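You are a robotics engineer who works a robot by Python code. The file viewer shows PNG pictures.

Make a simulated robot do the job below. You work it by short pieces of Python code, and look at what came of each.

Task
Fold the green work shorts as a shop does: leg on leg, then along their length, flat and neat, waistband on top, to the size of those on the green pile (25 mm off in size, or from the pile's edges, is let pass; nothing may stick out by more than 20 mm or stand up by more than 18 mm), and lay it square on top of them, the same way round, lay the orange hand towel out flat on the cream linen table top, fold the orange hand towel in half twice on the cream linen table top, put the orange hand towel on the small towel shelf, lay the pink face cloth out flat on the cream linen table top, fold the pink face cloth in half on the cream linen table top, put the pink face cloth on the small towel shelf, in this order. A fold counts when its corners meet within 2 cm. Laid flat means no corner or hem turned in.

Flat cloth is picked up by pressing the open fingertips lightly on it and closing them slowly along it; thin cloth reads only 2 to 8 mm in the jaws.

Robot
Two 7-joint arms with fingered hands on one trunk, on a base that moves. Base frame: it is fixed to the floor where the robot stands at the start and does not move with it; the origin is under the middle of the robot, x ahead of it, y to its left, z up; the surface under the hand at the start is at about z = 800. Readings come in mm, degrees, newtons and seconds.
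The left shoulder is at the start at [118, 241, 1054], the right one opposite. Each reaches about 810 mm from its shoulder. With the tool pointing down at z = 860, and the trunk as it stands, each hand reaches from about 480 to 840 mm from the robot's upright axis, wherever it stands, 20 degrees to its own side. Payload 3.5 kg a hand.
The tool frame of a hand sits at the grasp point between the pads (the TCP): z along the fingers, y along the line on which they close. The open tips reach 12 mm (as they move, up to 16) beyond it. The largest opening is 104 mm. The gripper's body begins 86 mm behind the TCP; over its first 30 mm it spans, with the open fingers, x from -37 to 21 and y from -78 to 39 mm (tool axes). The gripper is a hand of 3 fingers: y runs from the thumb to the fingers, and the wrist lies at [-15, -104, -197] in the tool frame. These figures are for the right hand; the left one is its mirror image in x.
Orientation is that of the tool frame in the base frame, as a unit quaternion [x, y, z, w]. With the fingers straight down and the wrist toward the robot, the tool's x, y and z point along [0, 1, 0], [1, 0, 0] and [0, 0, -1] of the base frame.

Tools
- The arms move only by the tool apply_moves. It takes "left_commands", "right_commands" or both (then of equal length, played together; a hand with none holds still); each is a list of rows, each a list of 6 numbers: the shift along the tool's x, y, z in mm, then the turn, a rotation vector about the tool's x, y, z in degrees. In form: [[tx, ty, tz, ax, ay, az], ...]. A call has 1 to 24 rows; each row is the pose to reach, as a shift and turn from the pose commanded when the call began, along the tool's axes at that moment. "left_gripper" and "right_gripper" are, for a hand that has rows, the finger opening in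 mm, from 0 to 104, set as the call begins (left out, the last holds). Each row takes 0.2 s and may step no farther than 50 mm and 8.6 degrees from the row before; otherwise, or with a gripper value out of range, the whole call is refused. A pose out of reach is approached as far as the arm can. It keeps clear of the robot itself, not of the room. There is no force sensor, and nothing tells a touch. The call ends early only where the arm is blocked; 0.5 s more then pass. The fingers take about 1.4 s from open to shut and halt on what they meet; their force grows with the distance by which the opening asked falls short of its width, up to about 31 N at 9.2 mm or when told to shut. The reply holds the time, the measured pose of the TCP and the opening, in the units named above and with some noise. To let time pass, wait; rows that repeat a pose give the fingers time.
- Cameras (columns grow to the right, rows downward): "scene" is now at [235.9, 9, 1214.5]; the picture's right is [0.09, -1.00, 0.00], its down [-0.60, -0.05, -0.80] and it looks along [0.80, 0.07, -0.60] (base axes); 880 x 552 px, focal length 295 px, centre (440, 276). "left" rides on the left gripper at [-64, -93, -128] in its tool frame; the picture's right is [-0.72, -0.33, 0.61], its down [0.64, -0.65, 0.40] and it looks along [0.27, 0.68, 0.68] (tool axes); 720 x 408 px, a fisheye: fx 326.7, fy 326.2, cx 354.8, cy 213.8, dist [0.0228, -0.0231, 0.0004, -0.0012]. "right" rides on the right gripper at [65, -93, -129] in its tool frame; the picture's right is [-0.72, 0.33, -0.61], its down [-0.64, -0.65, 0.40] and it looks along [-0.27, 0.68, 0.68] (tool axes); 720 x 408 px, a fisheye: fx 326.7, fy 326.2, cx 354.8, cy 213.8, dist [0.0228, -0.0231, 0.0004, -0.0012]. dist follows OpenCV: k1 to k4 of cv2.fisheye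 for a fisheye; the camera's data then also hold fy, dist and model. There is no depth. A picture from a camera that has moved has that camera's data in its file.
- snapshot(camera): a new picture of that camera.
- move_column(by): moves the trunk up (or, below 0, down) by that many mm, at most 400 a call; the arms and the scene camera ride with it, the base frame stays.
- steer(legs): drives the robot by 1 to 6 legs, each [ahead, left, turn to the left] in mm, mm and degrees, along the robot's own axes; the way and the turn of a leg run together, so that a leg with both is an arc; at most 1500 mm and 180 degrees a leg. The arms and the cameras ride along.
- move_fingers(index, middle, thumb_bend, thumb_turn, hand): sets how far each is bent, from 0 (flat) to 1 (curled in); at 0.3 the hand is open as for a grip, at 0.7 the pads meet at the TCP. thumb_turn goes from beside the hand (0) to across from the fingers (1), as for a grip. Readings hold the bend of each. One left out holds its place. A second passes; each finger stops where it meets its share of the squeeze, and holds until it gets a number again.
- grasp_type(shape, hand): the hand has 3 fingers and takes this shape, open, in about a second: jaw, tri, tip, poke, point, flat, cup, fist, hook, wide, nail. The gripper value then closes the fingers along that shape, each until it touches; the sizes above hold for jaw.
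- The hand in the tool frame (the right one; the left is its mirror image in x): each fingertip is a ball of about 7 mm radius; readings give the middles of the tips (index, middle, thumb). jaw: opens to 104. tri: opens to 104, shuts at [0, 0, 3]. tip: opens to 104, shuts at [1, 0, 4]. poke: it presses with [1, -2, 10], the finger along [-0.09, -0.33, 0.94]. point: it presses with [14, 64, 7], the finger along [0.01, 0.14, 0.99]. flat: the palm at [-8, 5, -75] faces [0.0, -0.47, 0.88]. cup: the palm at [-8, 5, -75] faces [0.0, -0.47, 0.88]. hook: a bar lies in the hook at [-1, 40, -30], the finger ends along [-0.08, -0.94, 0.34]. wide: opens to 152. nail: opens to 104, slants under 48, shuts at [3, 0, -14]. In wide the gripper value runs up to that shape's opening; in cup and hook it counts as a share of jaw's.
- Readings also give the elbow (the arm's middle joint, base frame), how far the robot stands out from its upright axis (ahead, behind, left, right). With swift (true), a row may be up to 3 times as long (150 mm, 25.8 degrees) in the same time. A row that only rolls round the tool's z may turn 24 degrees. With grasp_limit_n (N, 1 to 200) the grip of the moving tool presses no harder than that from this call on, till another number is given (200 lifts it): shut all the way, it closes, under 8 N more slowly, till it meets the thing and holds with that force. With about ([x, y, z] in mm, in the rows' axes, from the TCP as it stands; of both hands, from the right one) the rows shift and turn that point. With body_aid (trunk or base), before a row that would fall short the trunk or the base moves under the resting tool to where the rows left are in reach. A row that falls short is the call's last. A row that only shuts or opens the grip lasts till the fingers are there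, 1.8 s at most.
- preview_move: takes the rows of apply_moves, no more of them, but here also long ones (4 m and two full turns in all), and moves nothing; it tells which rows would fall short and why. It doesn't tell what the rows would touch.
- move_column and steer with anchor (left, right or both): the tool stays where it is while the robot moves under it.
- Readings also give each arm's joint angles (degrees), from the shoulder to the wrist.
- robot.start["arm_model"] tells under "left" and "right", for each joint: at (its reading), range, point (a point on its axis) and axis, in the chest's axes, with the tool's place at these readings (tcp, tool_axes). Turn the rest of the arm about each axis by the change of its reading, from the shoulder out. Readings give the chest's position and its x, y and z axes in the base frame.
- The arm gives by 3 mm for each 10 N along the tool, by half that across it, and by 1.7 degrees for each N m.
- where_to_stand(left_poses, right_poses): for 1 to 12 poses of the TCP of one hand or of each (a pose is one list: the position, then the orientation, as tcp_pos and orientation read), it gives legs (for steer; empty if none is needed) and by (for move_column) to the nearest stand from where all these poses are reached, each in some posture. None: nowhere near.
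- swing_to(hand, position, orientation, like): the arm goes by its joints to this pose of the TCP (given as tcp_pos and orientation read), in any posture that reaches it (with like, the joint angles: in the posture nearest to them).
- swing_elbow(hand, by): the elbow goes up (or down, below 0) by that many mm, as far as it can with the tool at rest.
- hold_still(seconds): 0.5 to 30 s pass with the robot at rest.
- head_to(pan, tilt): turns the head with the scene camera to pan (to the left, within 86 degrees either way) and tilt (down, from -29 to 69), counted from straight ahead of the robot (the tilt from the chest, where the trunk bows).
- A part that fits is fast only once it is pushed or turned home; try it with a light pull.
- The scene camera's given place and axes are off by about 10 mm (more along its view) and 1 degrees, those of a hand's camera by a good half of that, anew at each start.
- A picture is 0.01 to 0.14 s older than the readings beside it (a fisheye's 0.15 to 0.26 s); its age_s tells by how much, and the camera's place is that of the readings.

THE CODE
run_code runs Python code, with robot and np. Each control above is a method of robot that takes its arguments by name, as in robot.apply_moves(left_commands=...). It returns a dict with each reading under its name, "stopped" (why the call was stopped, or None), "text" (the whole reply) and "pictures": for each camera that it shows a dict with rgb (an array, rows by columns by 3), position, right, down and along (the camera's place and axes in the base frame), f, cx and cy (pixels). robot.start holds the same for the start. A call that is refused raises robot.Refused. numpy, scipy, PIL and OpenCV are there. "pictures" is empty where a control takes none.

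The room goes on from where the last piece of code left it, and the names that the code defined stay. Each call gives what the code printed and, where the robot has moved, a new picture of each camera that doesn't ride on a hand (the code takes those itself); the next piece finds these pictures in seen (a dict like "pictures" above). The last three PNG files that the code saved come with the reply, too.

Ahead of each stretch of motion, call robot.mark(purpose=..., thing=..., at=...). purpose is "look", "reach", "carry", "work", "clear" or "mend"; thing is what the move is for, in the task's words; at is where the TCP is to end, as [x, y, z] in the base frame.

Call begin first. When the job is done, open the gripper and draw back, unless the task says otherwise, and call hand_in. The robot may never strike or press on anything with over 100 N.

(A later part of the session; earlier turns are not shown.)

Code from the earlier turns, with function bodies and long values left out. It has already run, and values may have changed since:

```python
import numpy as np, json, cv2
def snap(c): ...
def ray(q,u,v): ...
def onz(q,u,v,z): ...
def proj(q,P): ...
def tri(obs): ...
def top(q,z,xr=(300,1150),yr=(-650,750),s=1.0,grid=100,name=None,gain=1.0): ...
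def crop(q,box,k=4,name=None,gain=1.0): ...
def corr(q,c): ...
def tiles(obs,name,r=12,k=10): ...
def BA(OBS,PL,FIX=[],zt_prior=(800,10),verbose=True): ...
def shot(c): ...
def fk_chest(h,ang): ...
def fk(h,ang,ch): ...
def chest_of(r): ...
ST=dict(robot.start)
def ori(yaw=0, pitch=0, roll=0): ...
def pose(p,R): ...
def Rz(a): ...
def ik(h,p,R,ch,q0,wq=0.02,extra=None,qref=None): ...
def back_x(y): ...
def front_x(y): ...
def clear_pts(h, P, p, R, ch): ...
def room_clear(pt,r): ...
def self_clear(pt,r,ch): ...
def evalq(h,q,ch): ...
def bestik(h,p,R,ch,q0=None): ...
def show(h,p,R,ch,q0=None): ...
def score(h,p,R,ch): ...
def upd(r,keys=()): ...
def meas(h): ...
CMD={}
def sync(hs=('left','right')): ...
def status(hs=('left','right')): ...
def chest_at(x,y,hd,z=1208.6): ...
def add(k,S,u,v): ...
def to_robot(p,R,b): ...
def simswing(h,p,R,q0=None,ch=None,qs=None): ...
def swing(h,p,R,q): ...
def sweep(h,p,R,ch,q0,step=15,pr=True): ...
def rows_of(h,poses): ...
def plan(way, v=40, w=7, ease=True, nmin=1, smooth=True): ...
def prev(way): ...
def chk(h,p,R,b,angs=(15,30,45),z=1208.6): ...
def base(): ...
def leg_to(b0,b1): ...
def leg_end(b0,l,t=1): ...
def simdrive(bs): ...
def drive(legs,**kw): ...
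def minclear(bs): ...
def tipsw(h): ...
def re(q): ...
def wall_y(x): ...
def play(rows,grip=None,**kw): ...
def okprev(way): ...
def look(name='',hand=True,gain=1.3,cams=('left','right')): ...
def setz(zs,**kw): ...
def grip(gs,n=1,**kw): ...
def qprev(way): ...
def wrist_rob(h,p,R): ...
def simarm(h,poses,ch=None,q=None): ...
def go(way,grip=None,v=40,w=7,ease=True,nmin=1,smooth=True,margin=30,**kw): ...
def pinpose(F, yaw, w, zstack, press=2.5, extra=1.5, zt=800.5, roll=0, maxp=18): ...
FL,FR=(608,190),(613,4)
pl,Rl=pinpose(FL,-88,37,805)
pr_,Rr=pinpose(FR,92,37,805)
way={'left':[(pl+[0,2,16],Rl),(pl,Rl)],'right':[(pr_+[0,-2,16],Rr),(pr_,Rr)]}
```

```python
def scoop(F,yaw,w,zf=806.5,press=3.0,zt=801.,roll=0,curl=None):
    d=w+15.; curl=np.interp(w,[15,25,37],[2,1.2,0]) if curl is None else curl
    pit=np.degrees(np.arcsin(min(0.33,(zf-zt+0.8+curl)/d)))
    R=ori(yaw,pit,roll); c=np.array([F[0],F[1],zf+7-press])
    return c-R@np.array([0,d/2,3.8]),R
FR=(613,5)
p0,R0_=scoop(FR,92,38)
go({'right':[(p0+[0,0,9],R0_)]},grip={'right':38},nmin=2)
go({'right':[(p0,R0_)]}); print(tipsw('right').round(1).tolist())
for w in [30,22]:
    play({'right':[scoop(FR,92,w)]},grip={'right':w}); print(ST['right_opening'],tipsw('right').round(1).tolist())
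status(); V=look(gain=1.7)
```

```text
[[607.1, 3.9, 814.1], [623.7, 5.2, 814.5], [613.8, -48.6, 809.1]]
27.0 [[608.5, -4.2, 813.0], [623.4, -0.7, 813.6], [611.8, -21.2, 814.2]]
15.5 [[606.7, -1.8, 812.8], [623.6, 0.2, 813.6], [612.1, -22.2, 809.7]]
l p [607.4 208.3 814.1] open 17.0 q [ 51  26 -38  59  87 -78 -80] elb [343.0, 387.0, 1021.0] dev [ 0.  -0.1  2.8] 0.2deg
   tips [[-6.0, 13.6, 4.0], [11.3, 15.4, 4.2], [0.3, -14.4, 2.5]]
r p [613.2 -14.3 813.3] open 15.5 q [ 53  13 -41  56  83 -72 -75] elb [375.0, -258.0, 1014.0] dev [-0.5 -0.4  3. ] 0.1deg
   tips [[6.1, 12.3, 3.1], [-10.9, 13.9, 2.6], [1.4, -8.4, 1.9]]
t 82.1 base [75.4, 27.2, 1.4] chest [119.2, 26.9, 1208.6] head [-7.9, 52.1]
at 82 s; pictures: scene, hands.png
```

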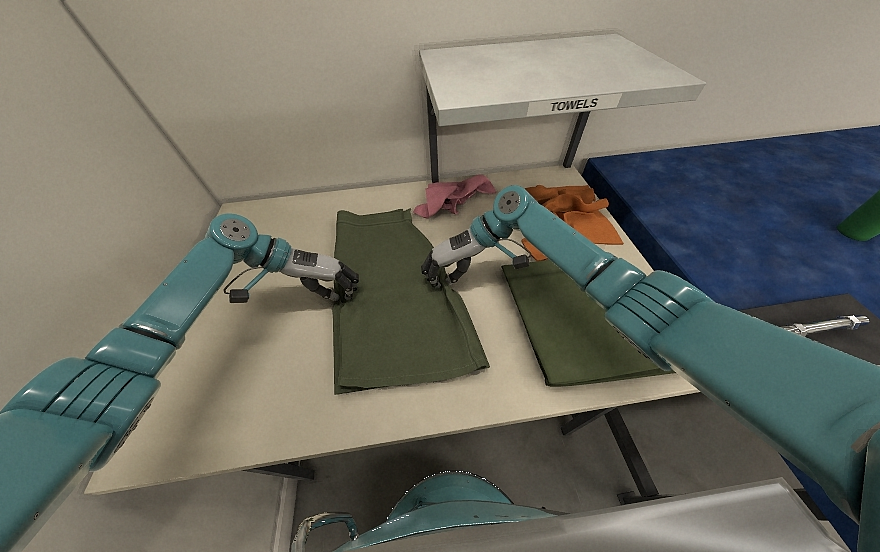

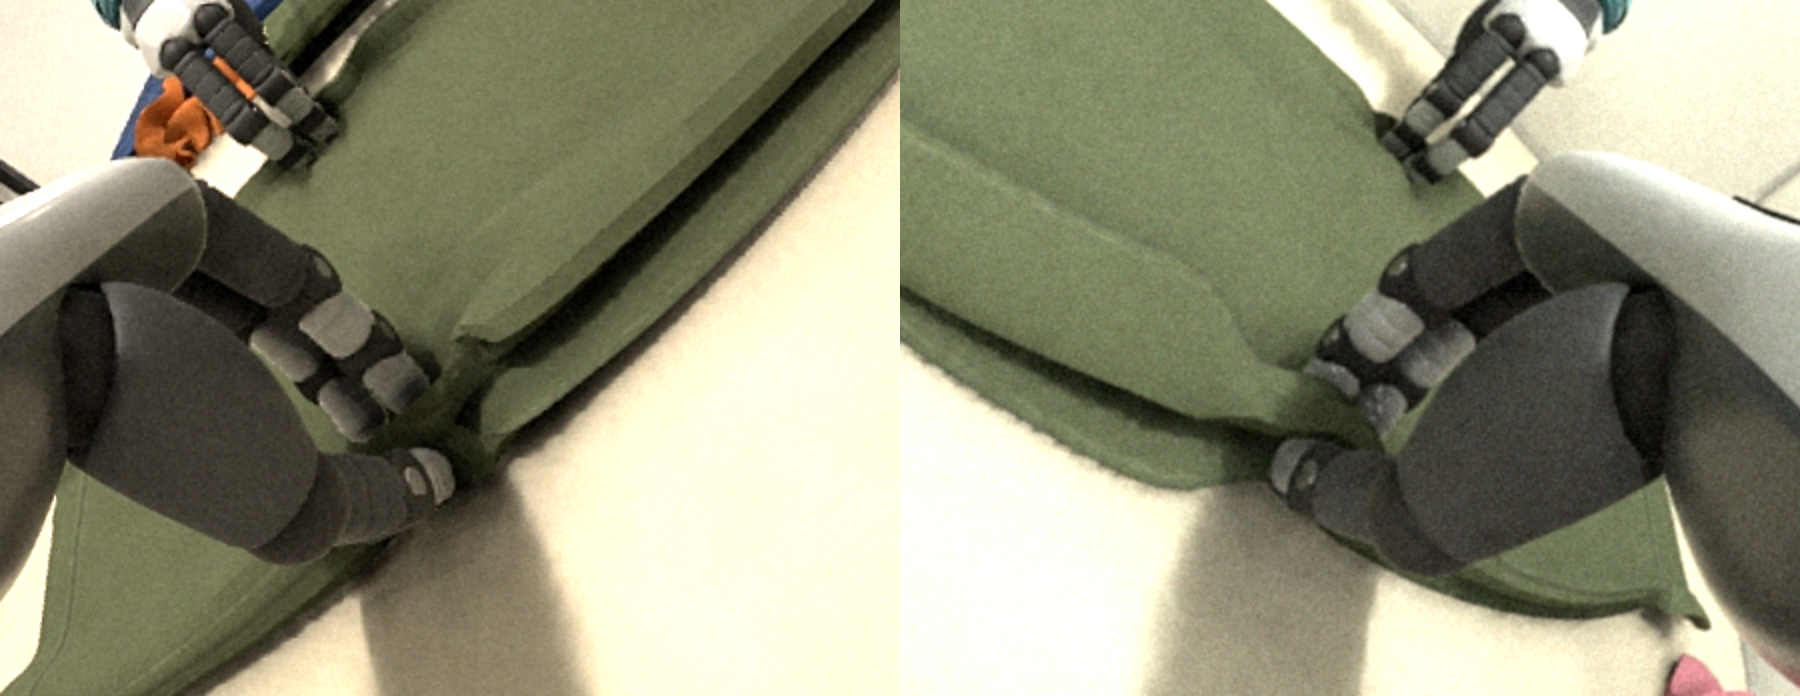

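```python
p,R=CMD['right']; Rn=ori(92,18)
th=np.array([612.5,-22,806.3])   # thumb centre incl. press
def at_thumb(c,R,w,zt=2.5): return np.array(c,float)-R@np.array([0,-(w/2+7.5),zt]),R
go({'right':[at_thumb(th+[0,11,0],Rn,15)]},v=6); print(tipsw('right').round(1).tolist())
pl,Rl=CMD['left']; pr_,Rr=CMD['right']
play({'left':[(pl+[0,-3,-0.3],ori(-88,11))]*2,'right':[(pr_+[0,3,-1.0],ori(92,13))]*2},grip={'left':0,'right':0}); grip({'left':0,'right':0})
status(); print(tipsw('left').round(1).tolist(),tipsw('right').round(1).tolist())
robot.mark(purpose='work',thing='green work shorts, fold along their length',at=[612,208,1090])
pl,Rl=CMD['left']; pr_,Rr=CMD['right']
go({'left':[(pl+[0,1,30],ori(-88,18))],'right':[(pr_+[0,-1,30],ori(92,20))]},v=12); status(); V=look(gain=1.7)
```

```text
[[605.9, 13.9, 817.1], [622.3, 15.5, 817.3], [612.7, -10.2, 810.2]]
l p [608.1 205.4 813.9] open 4.8 q [ 51  25 -37  58  89 -78 -82] elb [342.0, 386.0, 1019.0] dev [0.7 0.  2.9] 0.4deg
   tips [[-7.3, 6.9, 2.9], [11.4, 7.2, 1.7], [-2.4, -6.2, 0.7]]
r p [611.9   5.5 813.6] open 3.0 q [ 53  11 -41  55  83 -71 -75] elb [376.0, -247.0, 1012.0] dev [-0.1  0.   1.3] 0.1deg
   tips [[7.7, 7.7, 4.1], [-9.9, 5.8, 2.4], [0.7, -4.5, 1.2]]
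t 85.0 base [75.5, 27.2, 1.4] chest [119.8, 26.9, 1208.6] head [-7.9, 52.1]
[[601.1, 197.8, 812.4], [619.8, 198.5, 813.7], [605.5, 211.2, 812.0]] [[603.9, 13.7, 811.4], [621.6, 12.0, 812.5], [611.3, 1.4, 811.4]]
l p [607.7 206.4 841.3] open 2.8 q [ 50  26 -33  58  94 -81 -84] elb [339.0, 392.0, 1020.0] dev [0.3 0.  0.3] 0.3deg
   tips [[-6.4, 6.4, 4.4], [9.7, 5.6, 1.8], [-2.4, -6.2, 0.7]]
r p [611.6   4.7 842.5] open 2.8 q [ 51  13 -37  59  88 -73 -76] elb [370.0, -258.0, 1008.0] dev [-0.4  0.2  0.2] 0.2deg
   tips [[4.7, 8.1, 3.5], [-10.2, 5.1, 2.5], [0.5, -4.4, 0.9]]
t 86.6 base [75.5, 27.2, 1.4] chest [120.3, 27.1, 1208.5] head [-7.9, 52.1]
at 87 s; pictures: scene, hands.png
```

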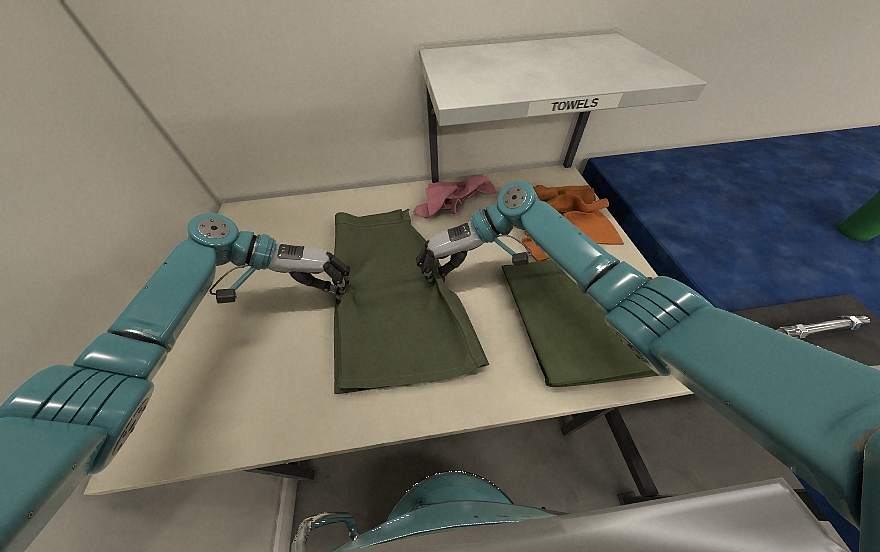

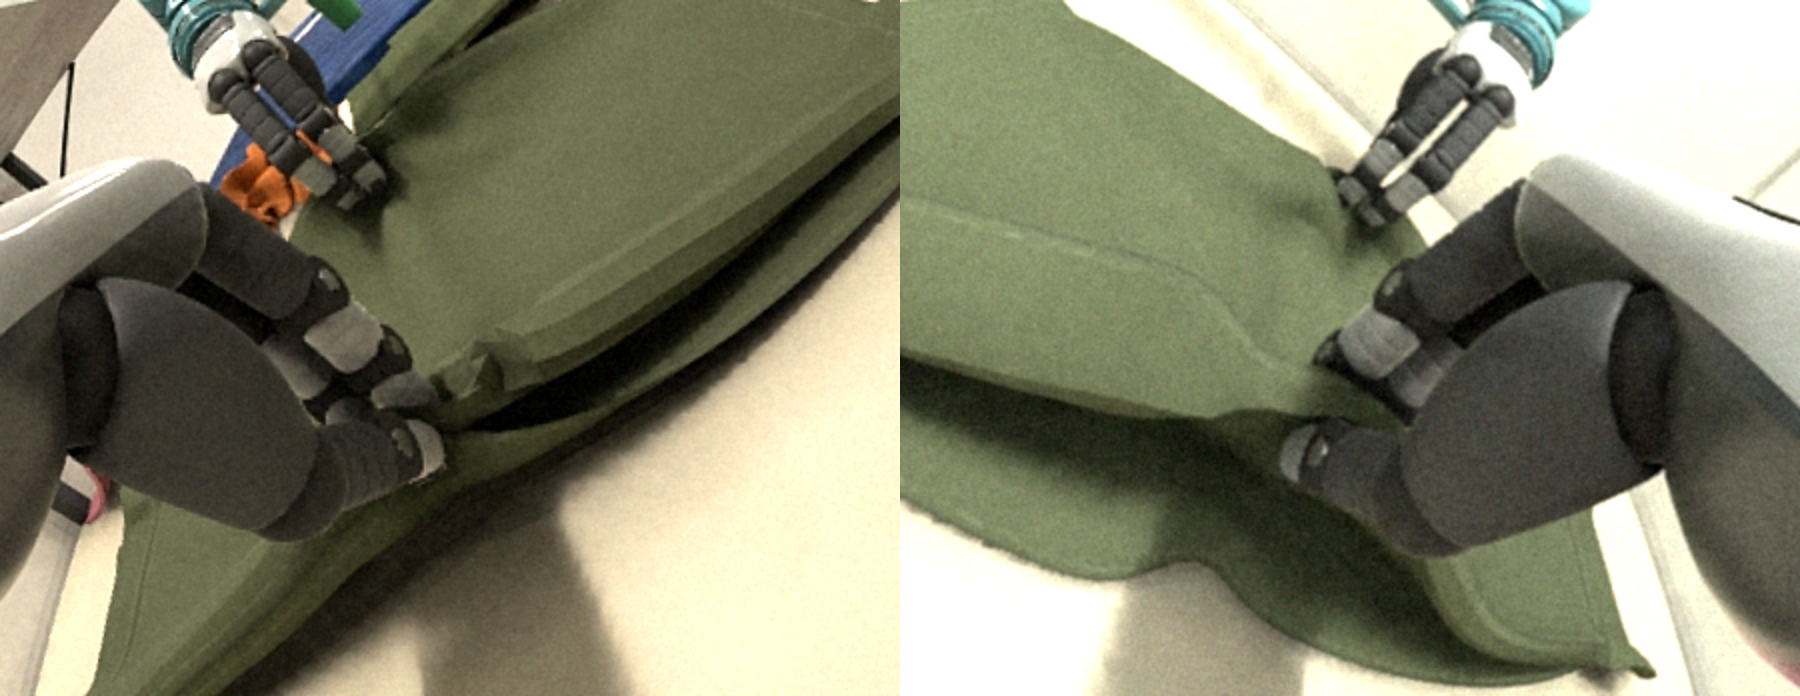

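```python
print([onz(V['right'],(u-900)/2+150,v/2+60,803).round().tolist() for u,v in [(1110,580),(1190,562),(1260,610),(1400,670)]])
robot.mark(purpose='mend',thing='green work shorts, right end of the fold line',at=[615,-25,812])
pr_,Rr=CMD['right']
go({'right':[([612,10,824],ori(92,14))]},v=12)
go({'right':[([612,8,830],ori(92,12))]},grip={'right':28},nmin=2)
way={'right':[([612,0,858],ori(80,6)),([612,-30,858],ori(22,2))]}
if okprev(way):
    go(way,grip={'right':54},v=30); status(); V=look(gain=1.7)
    top(V['scene'],806,name='a.png',gain=1.6,yr=(-150,350),xr=(330,1000),s=1.5,grid=50)
    top(V['right'],804,name='b.png',gain=1.6,yr=(-100,100),xr=(480,740),s=4,grid=20)
```

```text
[[589.0, -39.0, 803.0], [606.0, -20.0, 803.0], [630.0, -20.0, 803.0], [687.0, -11.0, 803.0]]
l p [607.7 206.3 841. ] open 0.0 q [ 50  26 -33  58  94 -81 -84] elb [339.0, 392.0, 1020.0] dev [ 0.3 -0.1 -0. ] 0.3deg
   tips [[-7.4, 7.4, 3.6], [12.2, 3.1, 2.4], [-2.1, -6.1, 2.7]]
r p [612.3 -30.2 858.1] open 52.2 q [ 40  16 -43  99  19 -76  26] elb [326.0, -276.0, 970.0] dev [ 0.3 -0.2  0.1] 0.3deg
   tips [[6.1, 33.7, 4.8], [-10.8, 34.1, 3.7], [0.2, -34.8, 3.1]]
t 91.8 base [75.5, 27.2, 1.4] chest [120.4, 27.0, 1208.3] head [-7.9, 52.1]
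at 92 s; pictures: scene, hands.png, a.png, b.png
```

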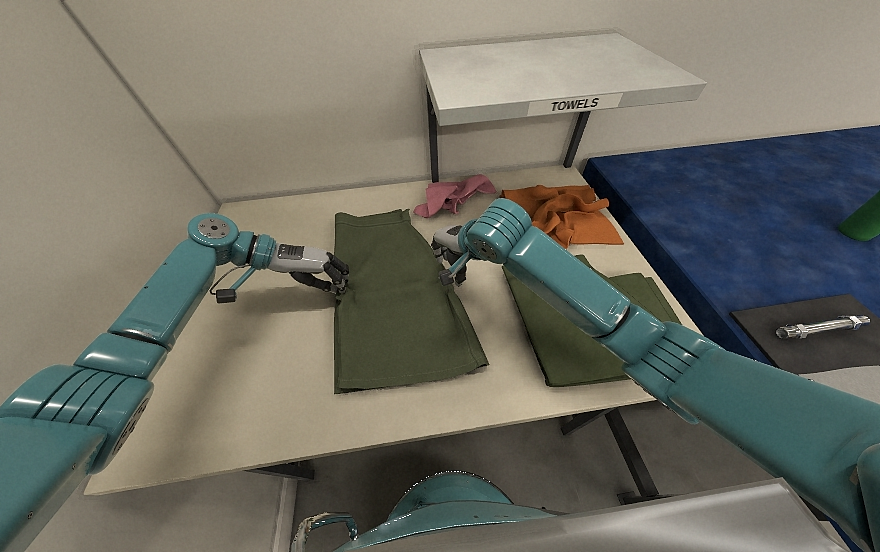

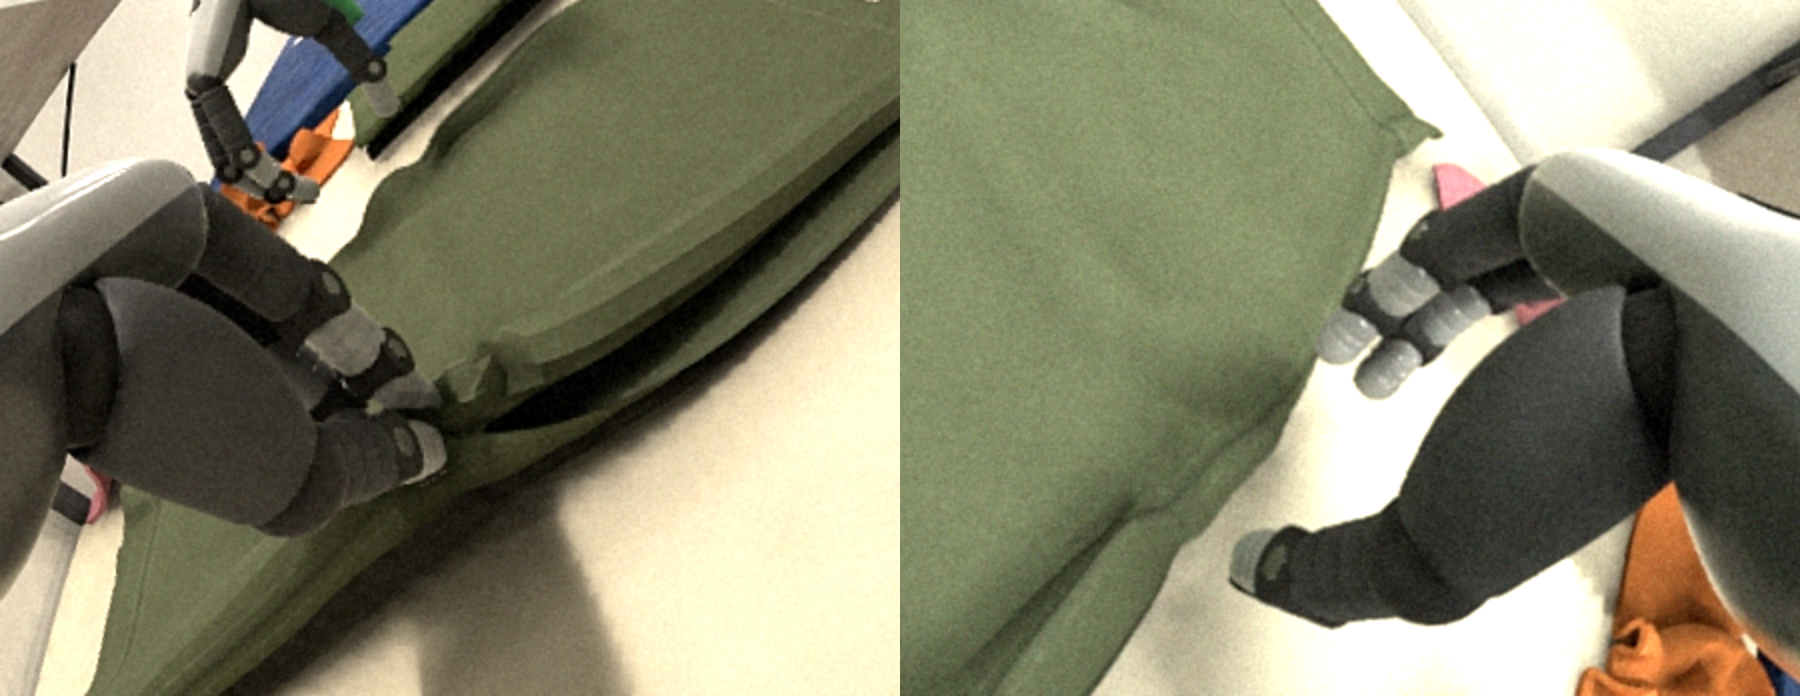

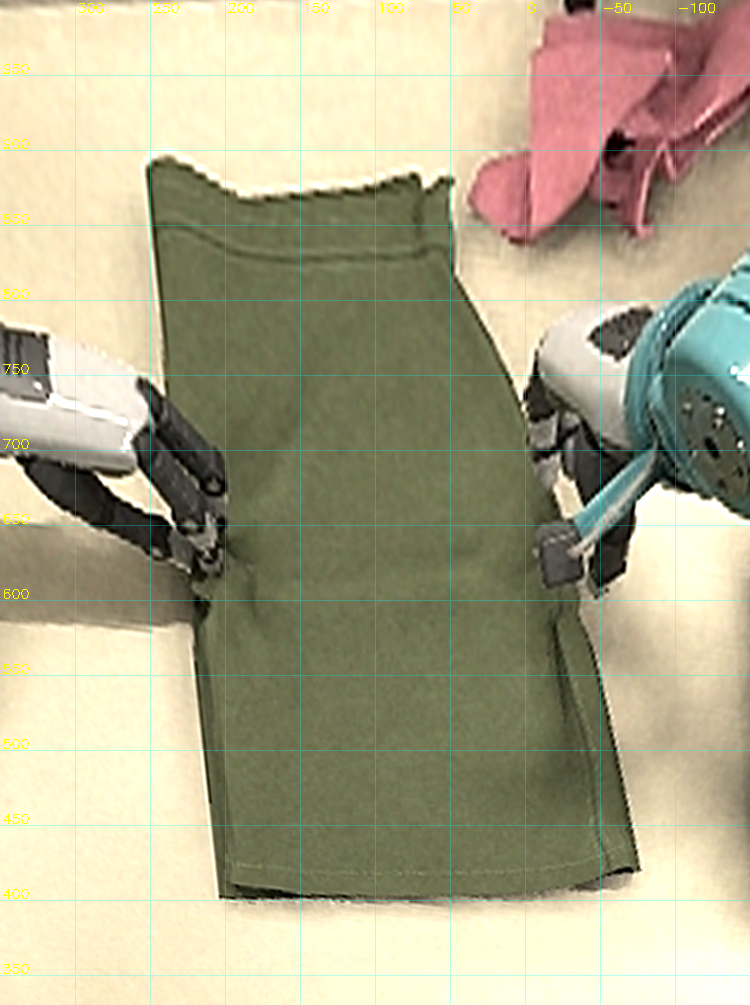

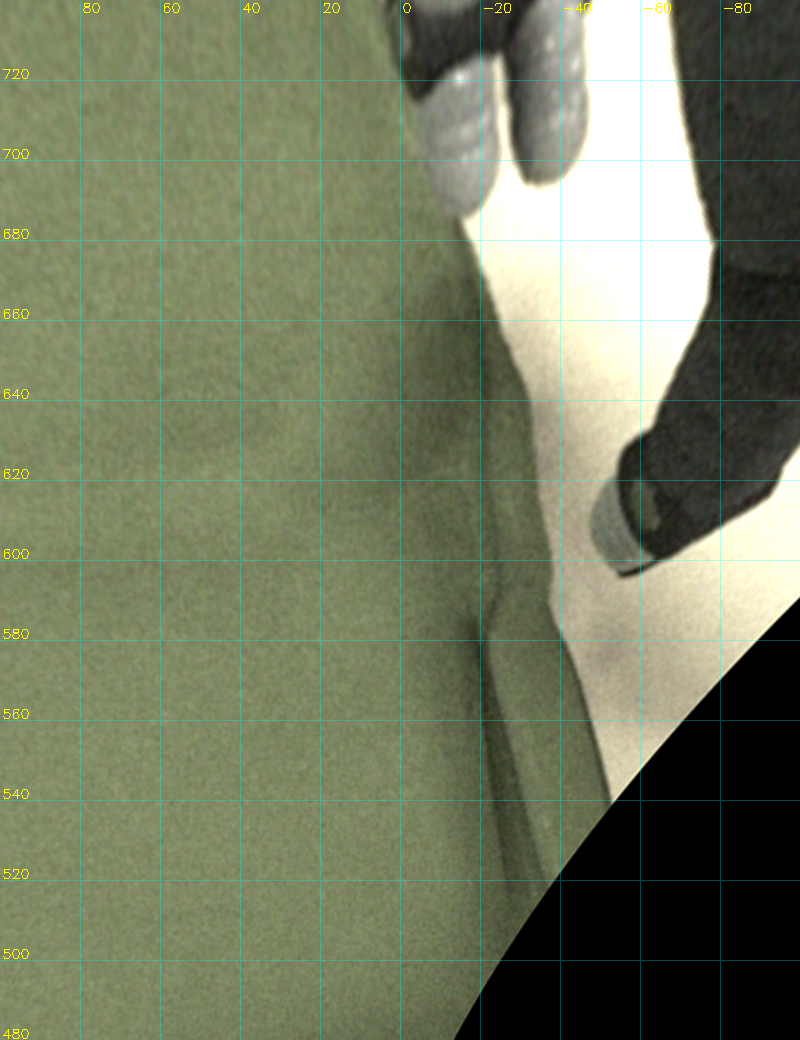

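```python
way={'right':[([612,-62,850],ori(70,18)),([612,-58,838],ori(92,32))]}
if okprev(way):
    go(way,grip={'right':50},v=30); status(['right']); V=look(hand=False)
    crop(V['right'],(0,100,520,408),3,'a.png',1.6)
```

```text
r p [612.1 -57.3 839. ] open 49.8 q [ 50  19 -34  48 106 -78 -94] elb [364.0, -291.0, 1011.1] dev [0.1 0.7 1. ] 0.2deg
   tips [[5.8, 31.5, 4.3], [-10.8, 31.9, 4.5], [0.0, -32.5, 3.1]]
t 94.8 base [75.5, 27.2, 1.4] chest [120.5, 27.2, 1208.3] head [-7.9, 52.1]
at 95 s; pictures: scene, a.png
```

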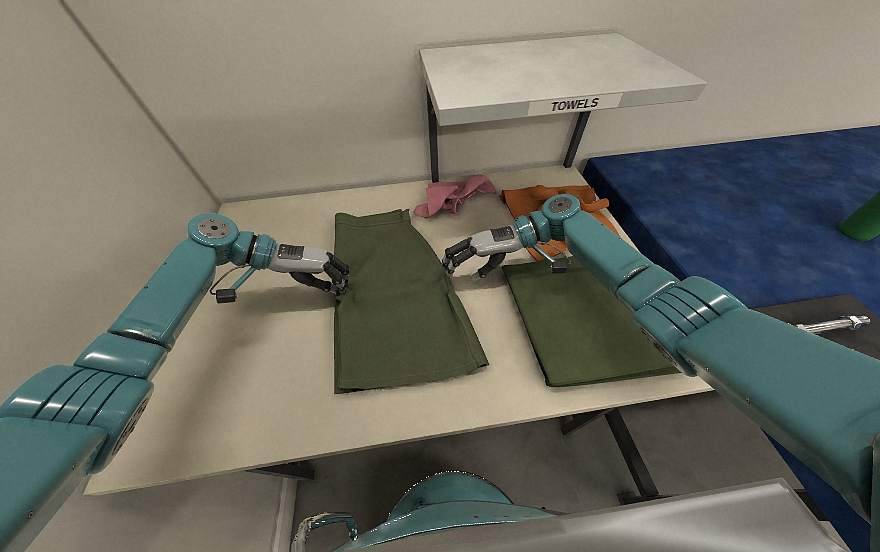

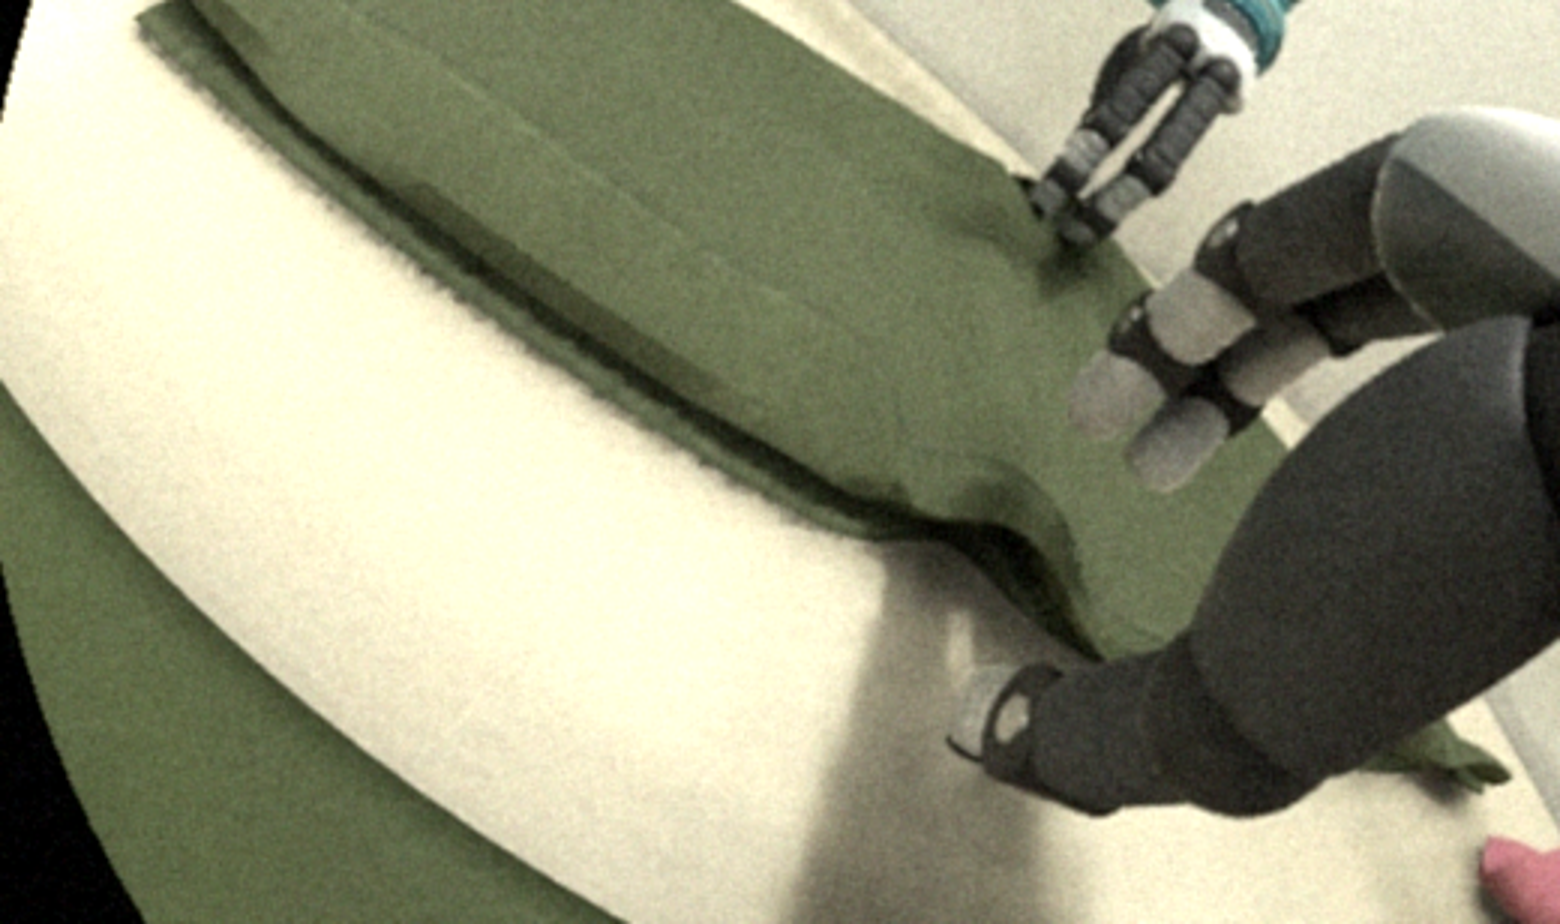

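```python
Rr_=ori(92,20); c_old=np.array([611.6,4.7,842.5])+Rr_@np.array([65,-93,-129.])
pm,Rm=meas('right'); off=Rm.T@(V['right']['position']-pm); c_old=np.array([611.6,4.7,842.5])+Rr_@off
def tri2(o1,p1,o2,d2):
    A=np.zeros((3,3)); b=np.zeros(3); rs=[(o1,(np.array(p1)-o1)/np.linalg.norm(np.array(p1)-o1)),(o2,d2)]
    for o,d in rs: M=np.eye(3)-np.outer(d,d); A+=M; b+=M@o
    p=np.linalg.solve(A,b); return p.round(1),np.linalg.norm(np.cross(p-o2,d2)).round(1)
print(c_old,V['right']['position'])
print(tri2(c_old,[606,-20,803],*ray(V['right'],945/3,100+540/3)),tri2(c_old,[589,-39,803],*ray(V['right'],850/3,100+535/3)))
print([onz(V['right'],u/3,100+v/3,802).round().tolist() for u,v in [(700,462),(850,535),(945,540),(1020,600),(1090,655)]])
print(tipsw('right').round(1))
```

```text
[ 549.45956189 -125.46459505  928.67329114] [ 550.6365847  -202.74445653  896.43039789]
(array([605.1, -22. , 805.4]), np.float64(0.2)) (array([587.8, -38.3, 801.8]), np.float64(1.5))
[[555.0, -53.0, 802.0], [586.0, -39.0, 802.0], [607.0, -15.0, 802.0], [630.0, -16.0, 802.0], [652.0, -16.0, 802.0]]
[[605.2 -28.6 852.1]
 [621.8 -27.5 852.1]
 [613.1 -83.2 819.1]]
at 95 s; pictures: none, as the robot has not moved
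```

```python
def scoop2(F,yaw,w,zf=804.0,zth=800.3,roll=0):
    d=w+15.; zt=np.interp(w,[10,20,35,50],[1.8,2.3,3.0,3.1]); zfi=np.interp(w,[10,20,50],[3.0,3.5,4.2])
    pit=np.degrees(np.arcsin(np.clip((zf-zth+zfi-zt)/d,-0.3,0.3)))
    R=ori(yaw,pit,roll); c=np.array([F[0],F[1],zf+7])
    return c-R@np.array([0,d/2,zfi]),R
FR=(610,33)
p0,R0_=scoop2(FR,92,50,zf=804.5,zth=800.8)
go({'right':[([611,-25,826],ori(92,16)),(p0+[0,-3,5],R0_),(p0,R0_)]},v=15); print(tipsw('right').round(1).tolist())
for w in [45,40,35,30,25,20]:
    play({'right':[scoop2(FR,92,w,zf=804,zth=799.8)]},grip={'right':w}); print(w,ST['right_opening'],tipsw('right').round(1).tolist(),(meas('right')[0]-CMD['right'][0]).round(1))
V=look(gain=1.7)
```

```text
[[604.3, 31.8, 812.4], [620.9, 32.8, 812.3], [612.3, -31.9, 808.9]]
45 32.0 [[604.0, 22.6, 812.4], [620.5, 26.6, 811.4], [610.5, -13.0, 811.1]] [-0.2  0.1  0.8]
40 35.8 [[604.4, 31.8, 812.9], [621.1, 31.8, 812.8], [612.3, -18.2, 809.5]] [0.1 0.2 2.2]
35 32.8 [[605.1, 25.4, 811.9], [622.1, 30.3, 812.0], [611.9, -9.7, 811.0]] [ 0.6 -1.3  0.8]
30 27.5 [[604.6, 29.6, 813.0], [621.8, 31.7, 812.8], [612.5, -10.1, 810.2]] [ 0.5 -0.9  2.4]
25 23.5 [[604.6, 26.5, 813.3], [621.3, 31.4, 813.2], [610.4, -4.4, 810.4]] [ 0.2 -1.6  2. ]
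20 19.2 [[603.5, 25.0, 813.2], [620.9, 29.0, 813.2], [609.1, 6.7, 812.3]] [-0.3 -1.3  1.2]
at 101 s; pictures: scene, hands.png
```

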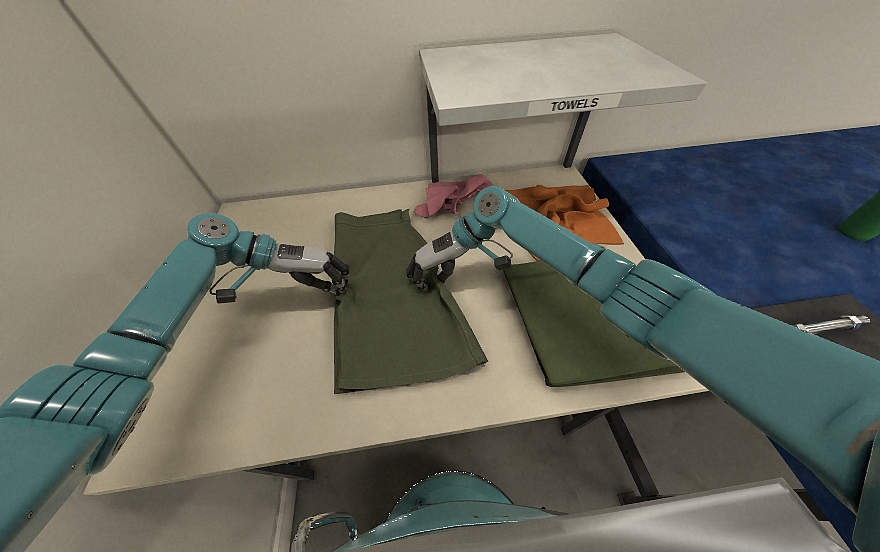

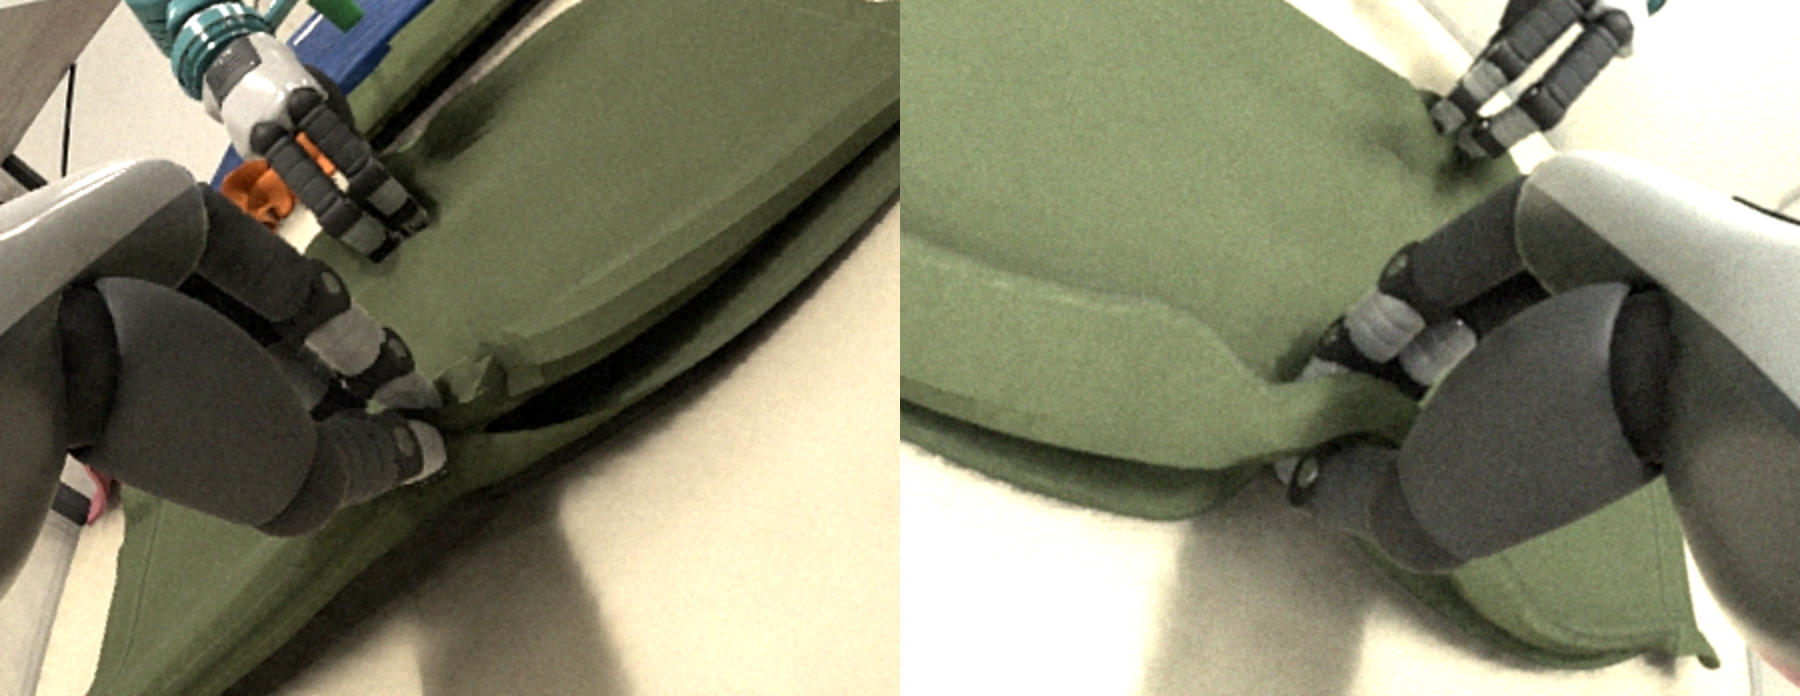

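```python
p,R=CMD['right']
play({'right':[(p+[0,3,0],ori(92,12))]*2},grip={'right':0}); grip({'right':0}); status(['right'])
robot.mark(purpose='work',thing='green work shorts, fold along their length',at=[611,0,1090])
go({'left':[([607.5,207,862],ori(-88,25))],'right':[([611,14,835],ori(92,18)),([611,4,862],ori(92,25))][1:]},v=12); status(); V=look(gain=1.7)
```

```text
r p [610.7  17.3 813.8] open 5.8 q [ 56  12 -49  56  87 -66 -72] elb [383.0, -250.0, 1021.0] dev [ 0.1 -0.9  2. ] 0.2deg
   tips [[5.9, 9.8, 3.2], [-11.7, 9.7, 3.4], [0.5, -6.2, 0.7]]
t 103.1 base [75.4, 27.2, 1.4] chest [120.1, 26.9, 1208.1] head [-7.9, 52.1]
l p [607.6 206.9 862.3] open 0.0 q [ 50  26 -29  57 100 -83 -86] elb [337.0, 394.0, 1019.0] dev [ 0.1 -0.1  0.3] 0.3deg
   tips [[-7.4, 7.4, 3.6], [11.1, 2.0, 1.4], [-2.1, -6.1, 2.7]]
r p [611.3   4.2 861.7] open 3.2 q [ 53  16 -41  60  98 -70 -78] elb [372.0, -275.0, 1014.0] dev [ 0.3  0.2 -0.3] 0.1deg
   tips [[5.3, 8.6, 3.4], [-11.8, 8.9, 3.5], [0.9, -6.4, 1.6]]
t 104.9 base [75.4, 27.2, 1.4] chest [120.5, 27.1, 1208.0] head [-7.9, 52.1]
at 105 s; pictures: scene, hands.png
```

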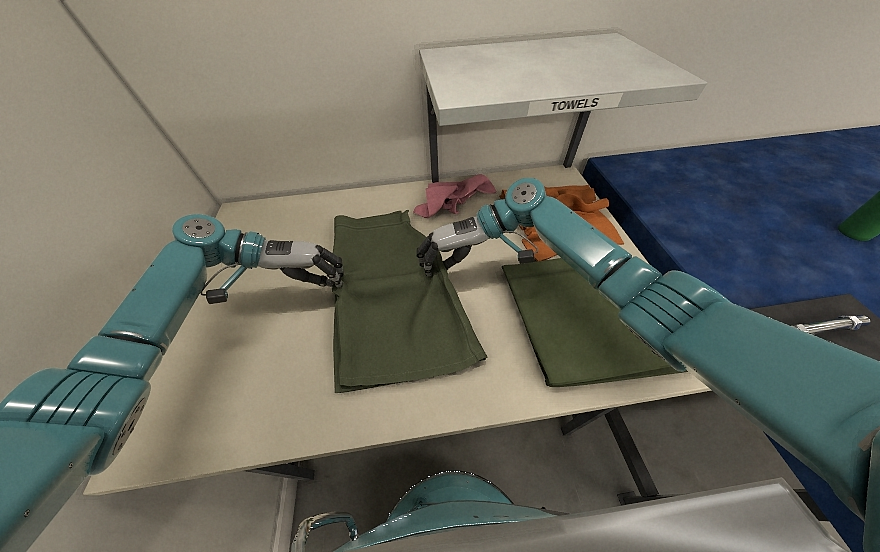

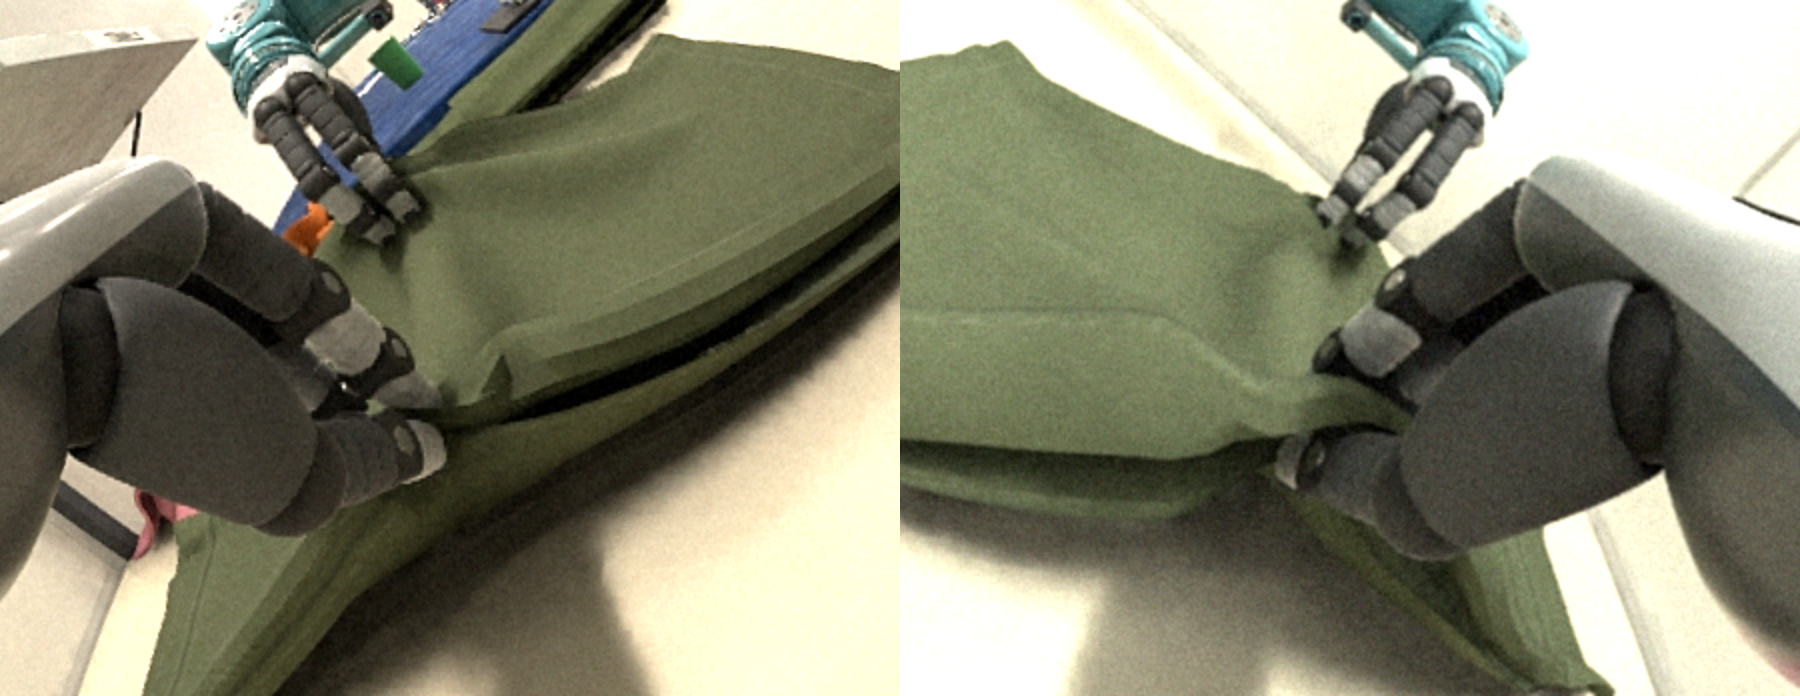

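```python
way={'left':[([608,207,980],ori(-88,30,3)),([608,207,1095],ori(-88,32,6))],'right':[([613,4,980],ori(92,30,-3)),([615,4,1095],ori(92,32,-6))]}
if okprev(way):
    go(way,v=22); status(); V=look(hand=False)
    crop(V['scene'],(250,100,550,400),4,'a.png',1.8); crop(V['left'],(0,0,720,408),2,'b.png',1.7); crop(V['right'],(0,0,720,408),2,'c.png',1.5)
```

```text
l p [ 608.4  207.7 1094.8] open 0.0 q [ 62  33 -22  78 109 -88 -61] elb [357.0, 430.0, 1078.0] dev [ 0.4  0.7 -0.2] 0.4deg
   tips [[-7.4, 7.4, 3.6], [11.1, 2.0, 1.4], [-2.1, -6.1, 2.7]]
r p [ 615.3    4.3 1095.2] open 2.0 q [ 67  22 -34  80 102 -75 -54] elb [406.0, -305.0, 1081.0] dev [0.3 0.3 0.2] 0.5deg
   tips [[6.6, 9.7, 3.2], [-10.1, 8.4, 3.9], [0.9, -6.4, 1.6]]
t 108.1 base [75.4, 27.2, 1.4] chest [120.6, 27.1, 1207.8] head [-7.9, 52.1]
at 108 s; pictures: scene, a.png, b.png, c.png
```

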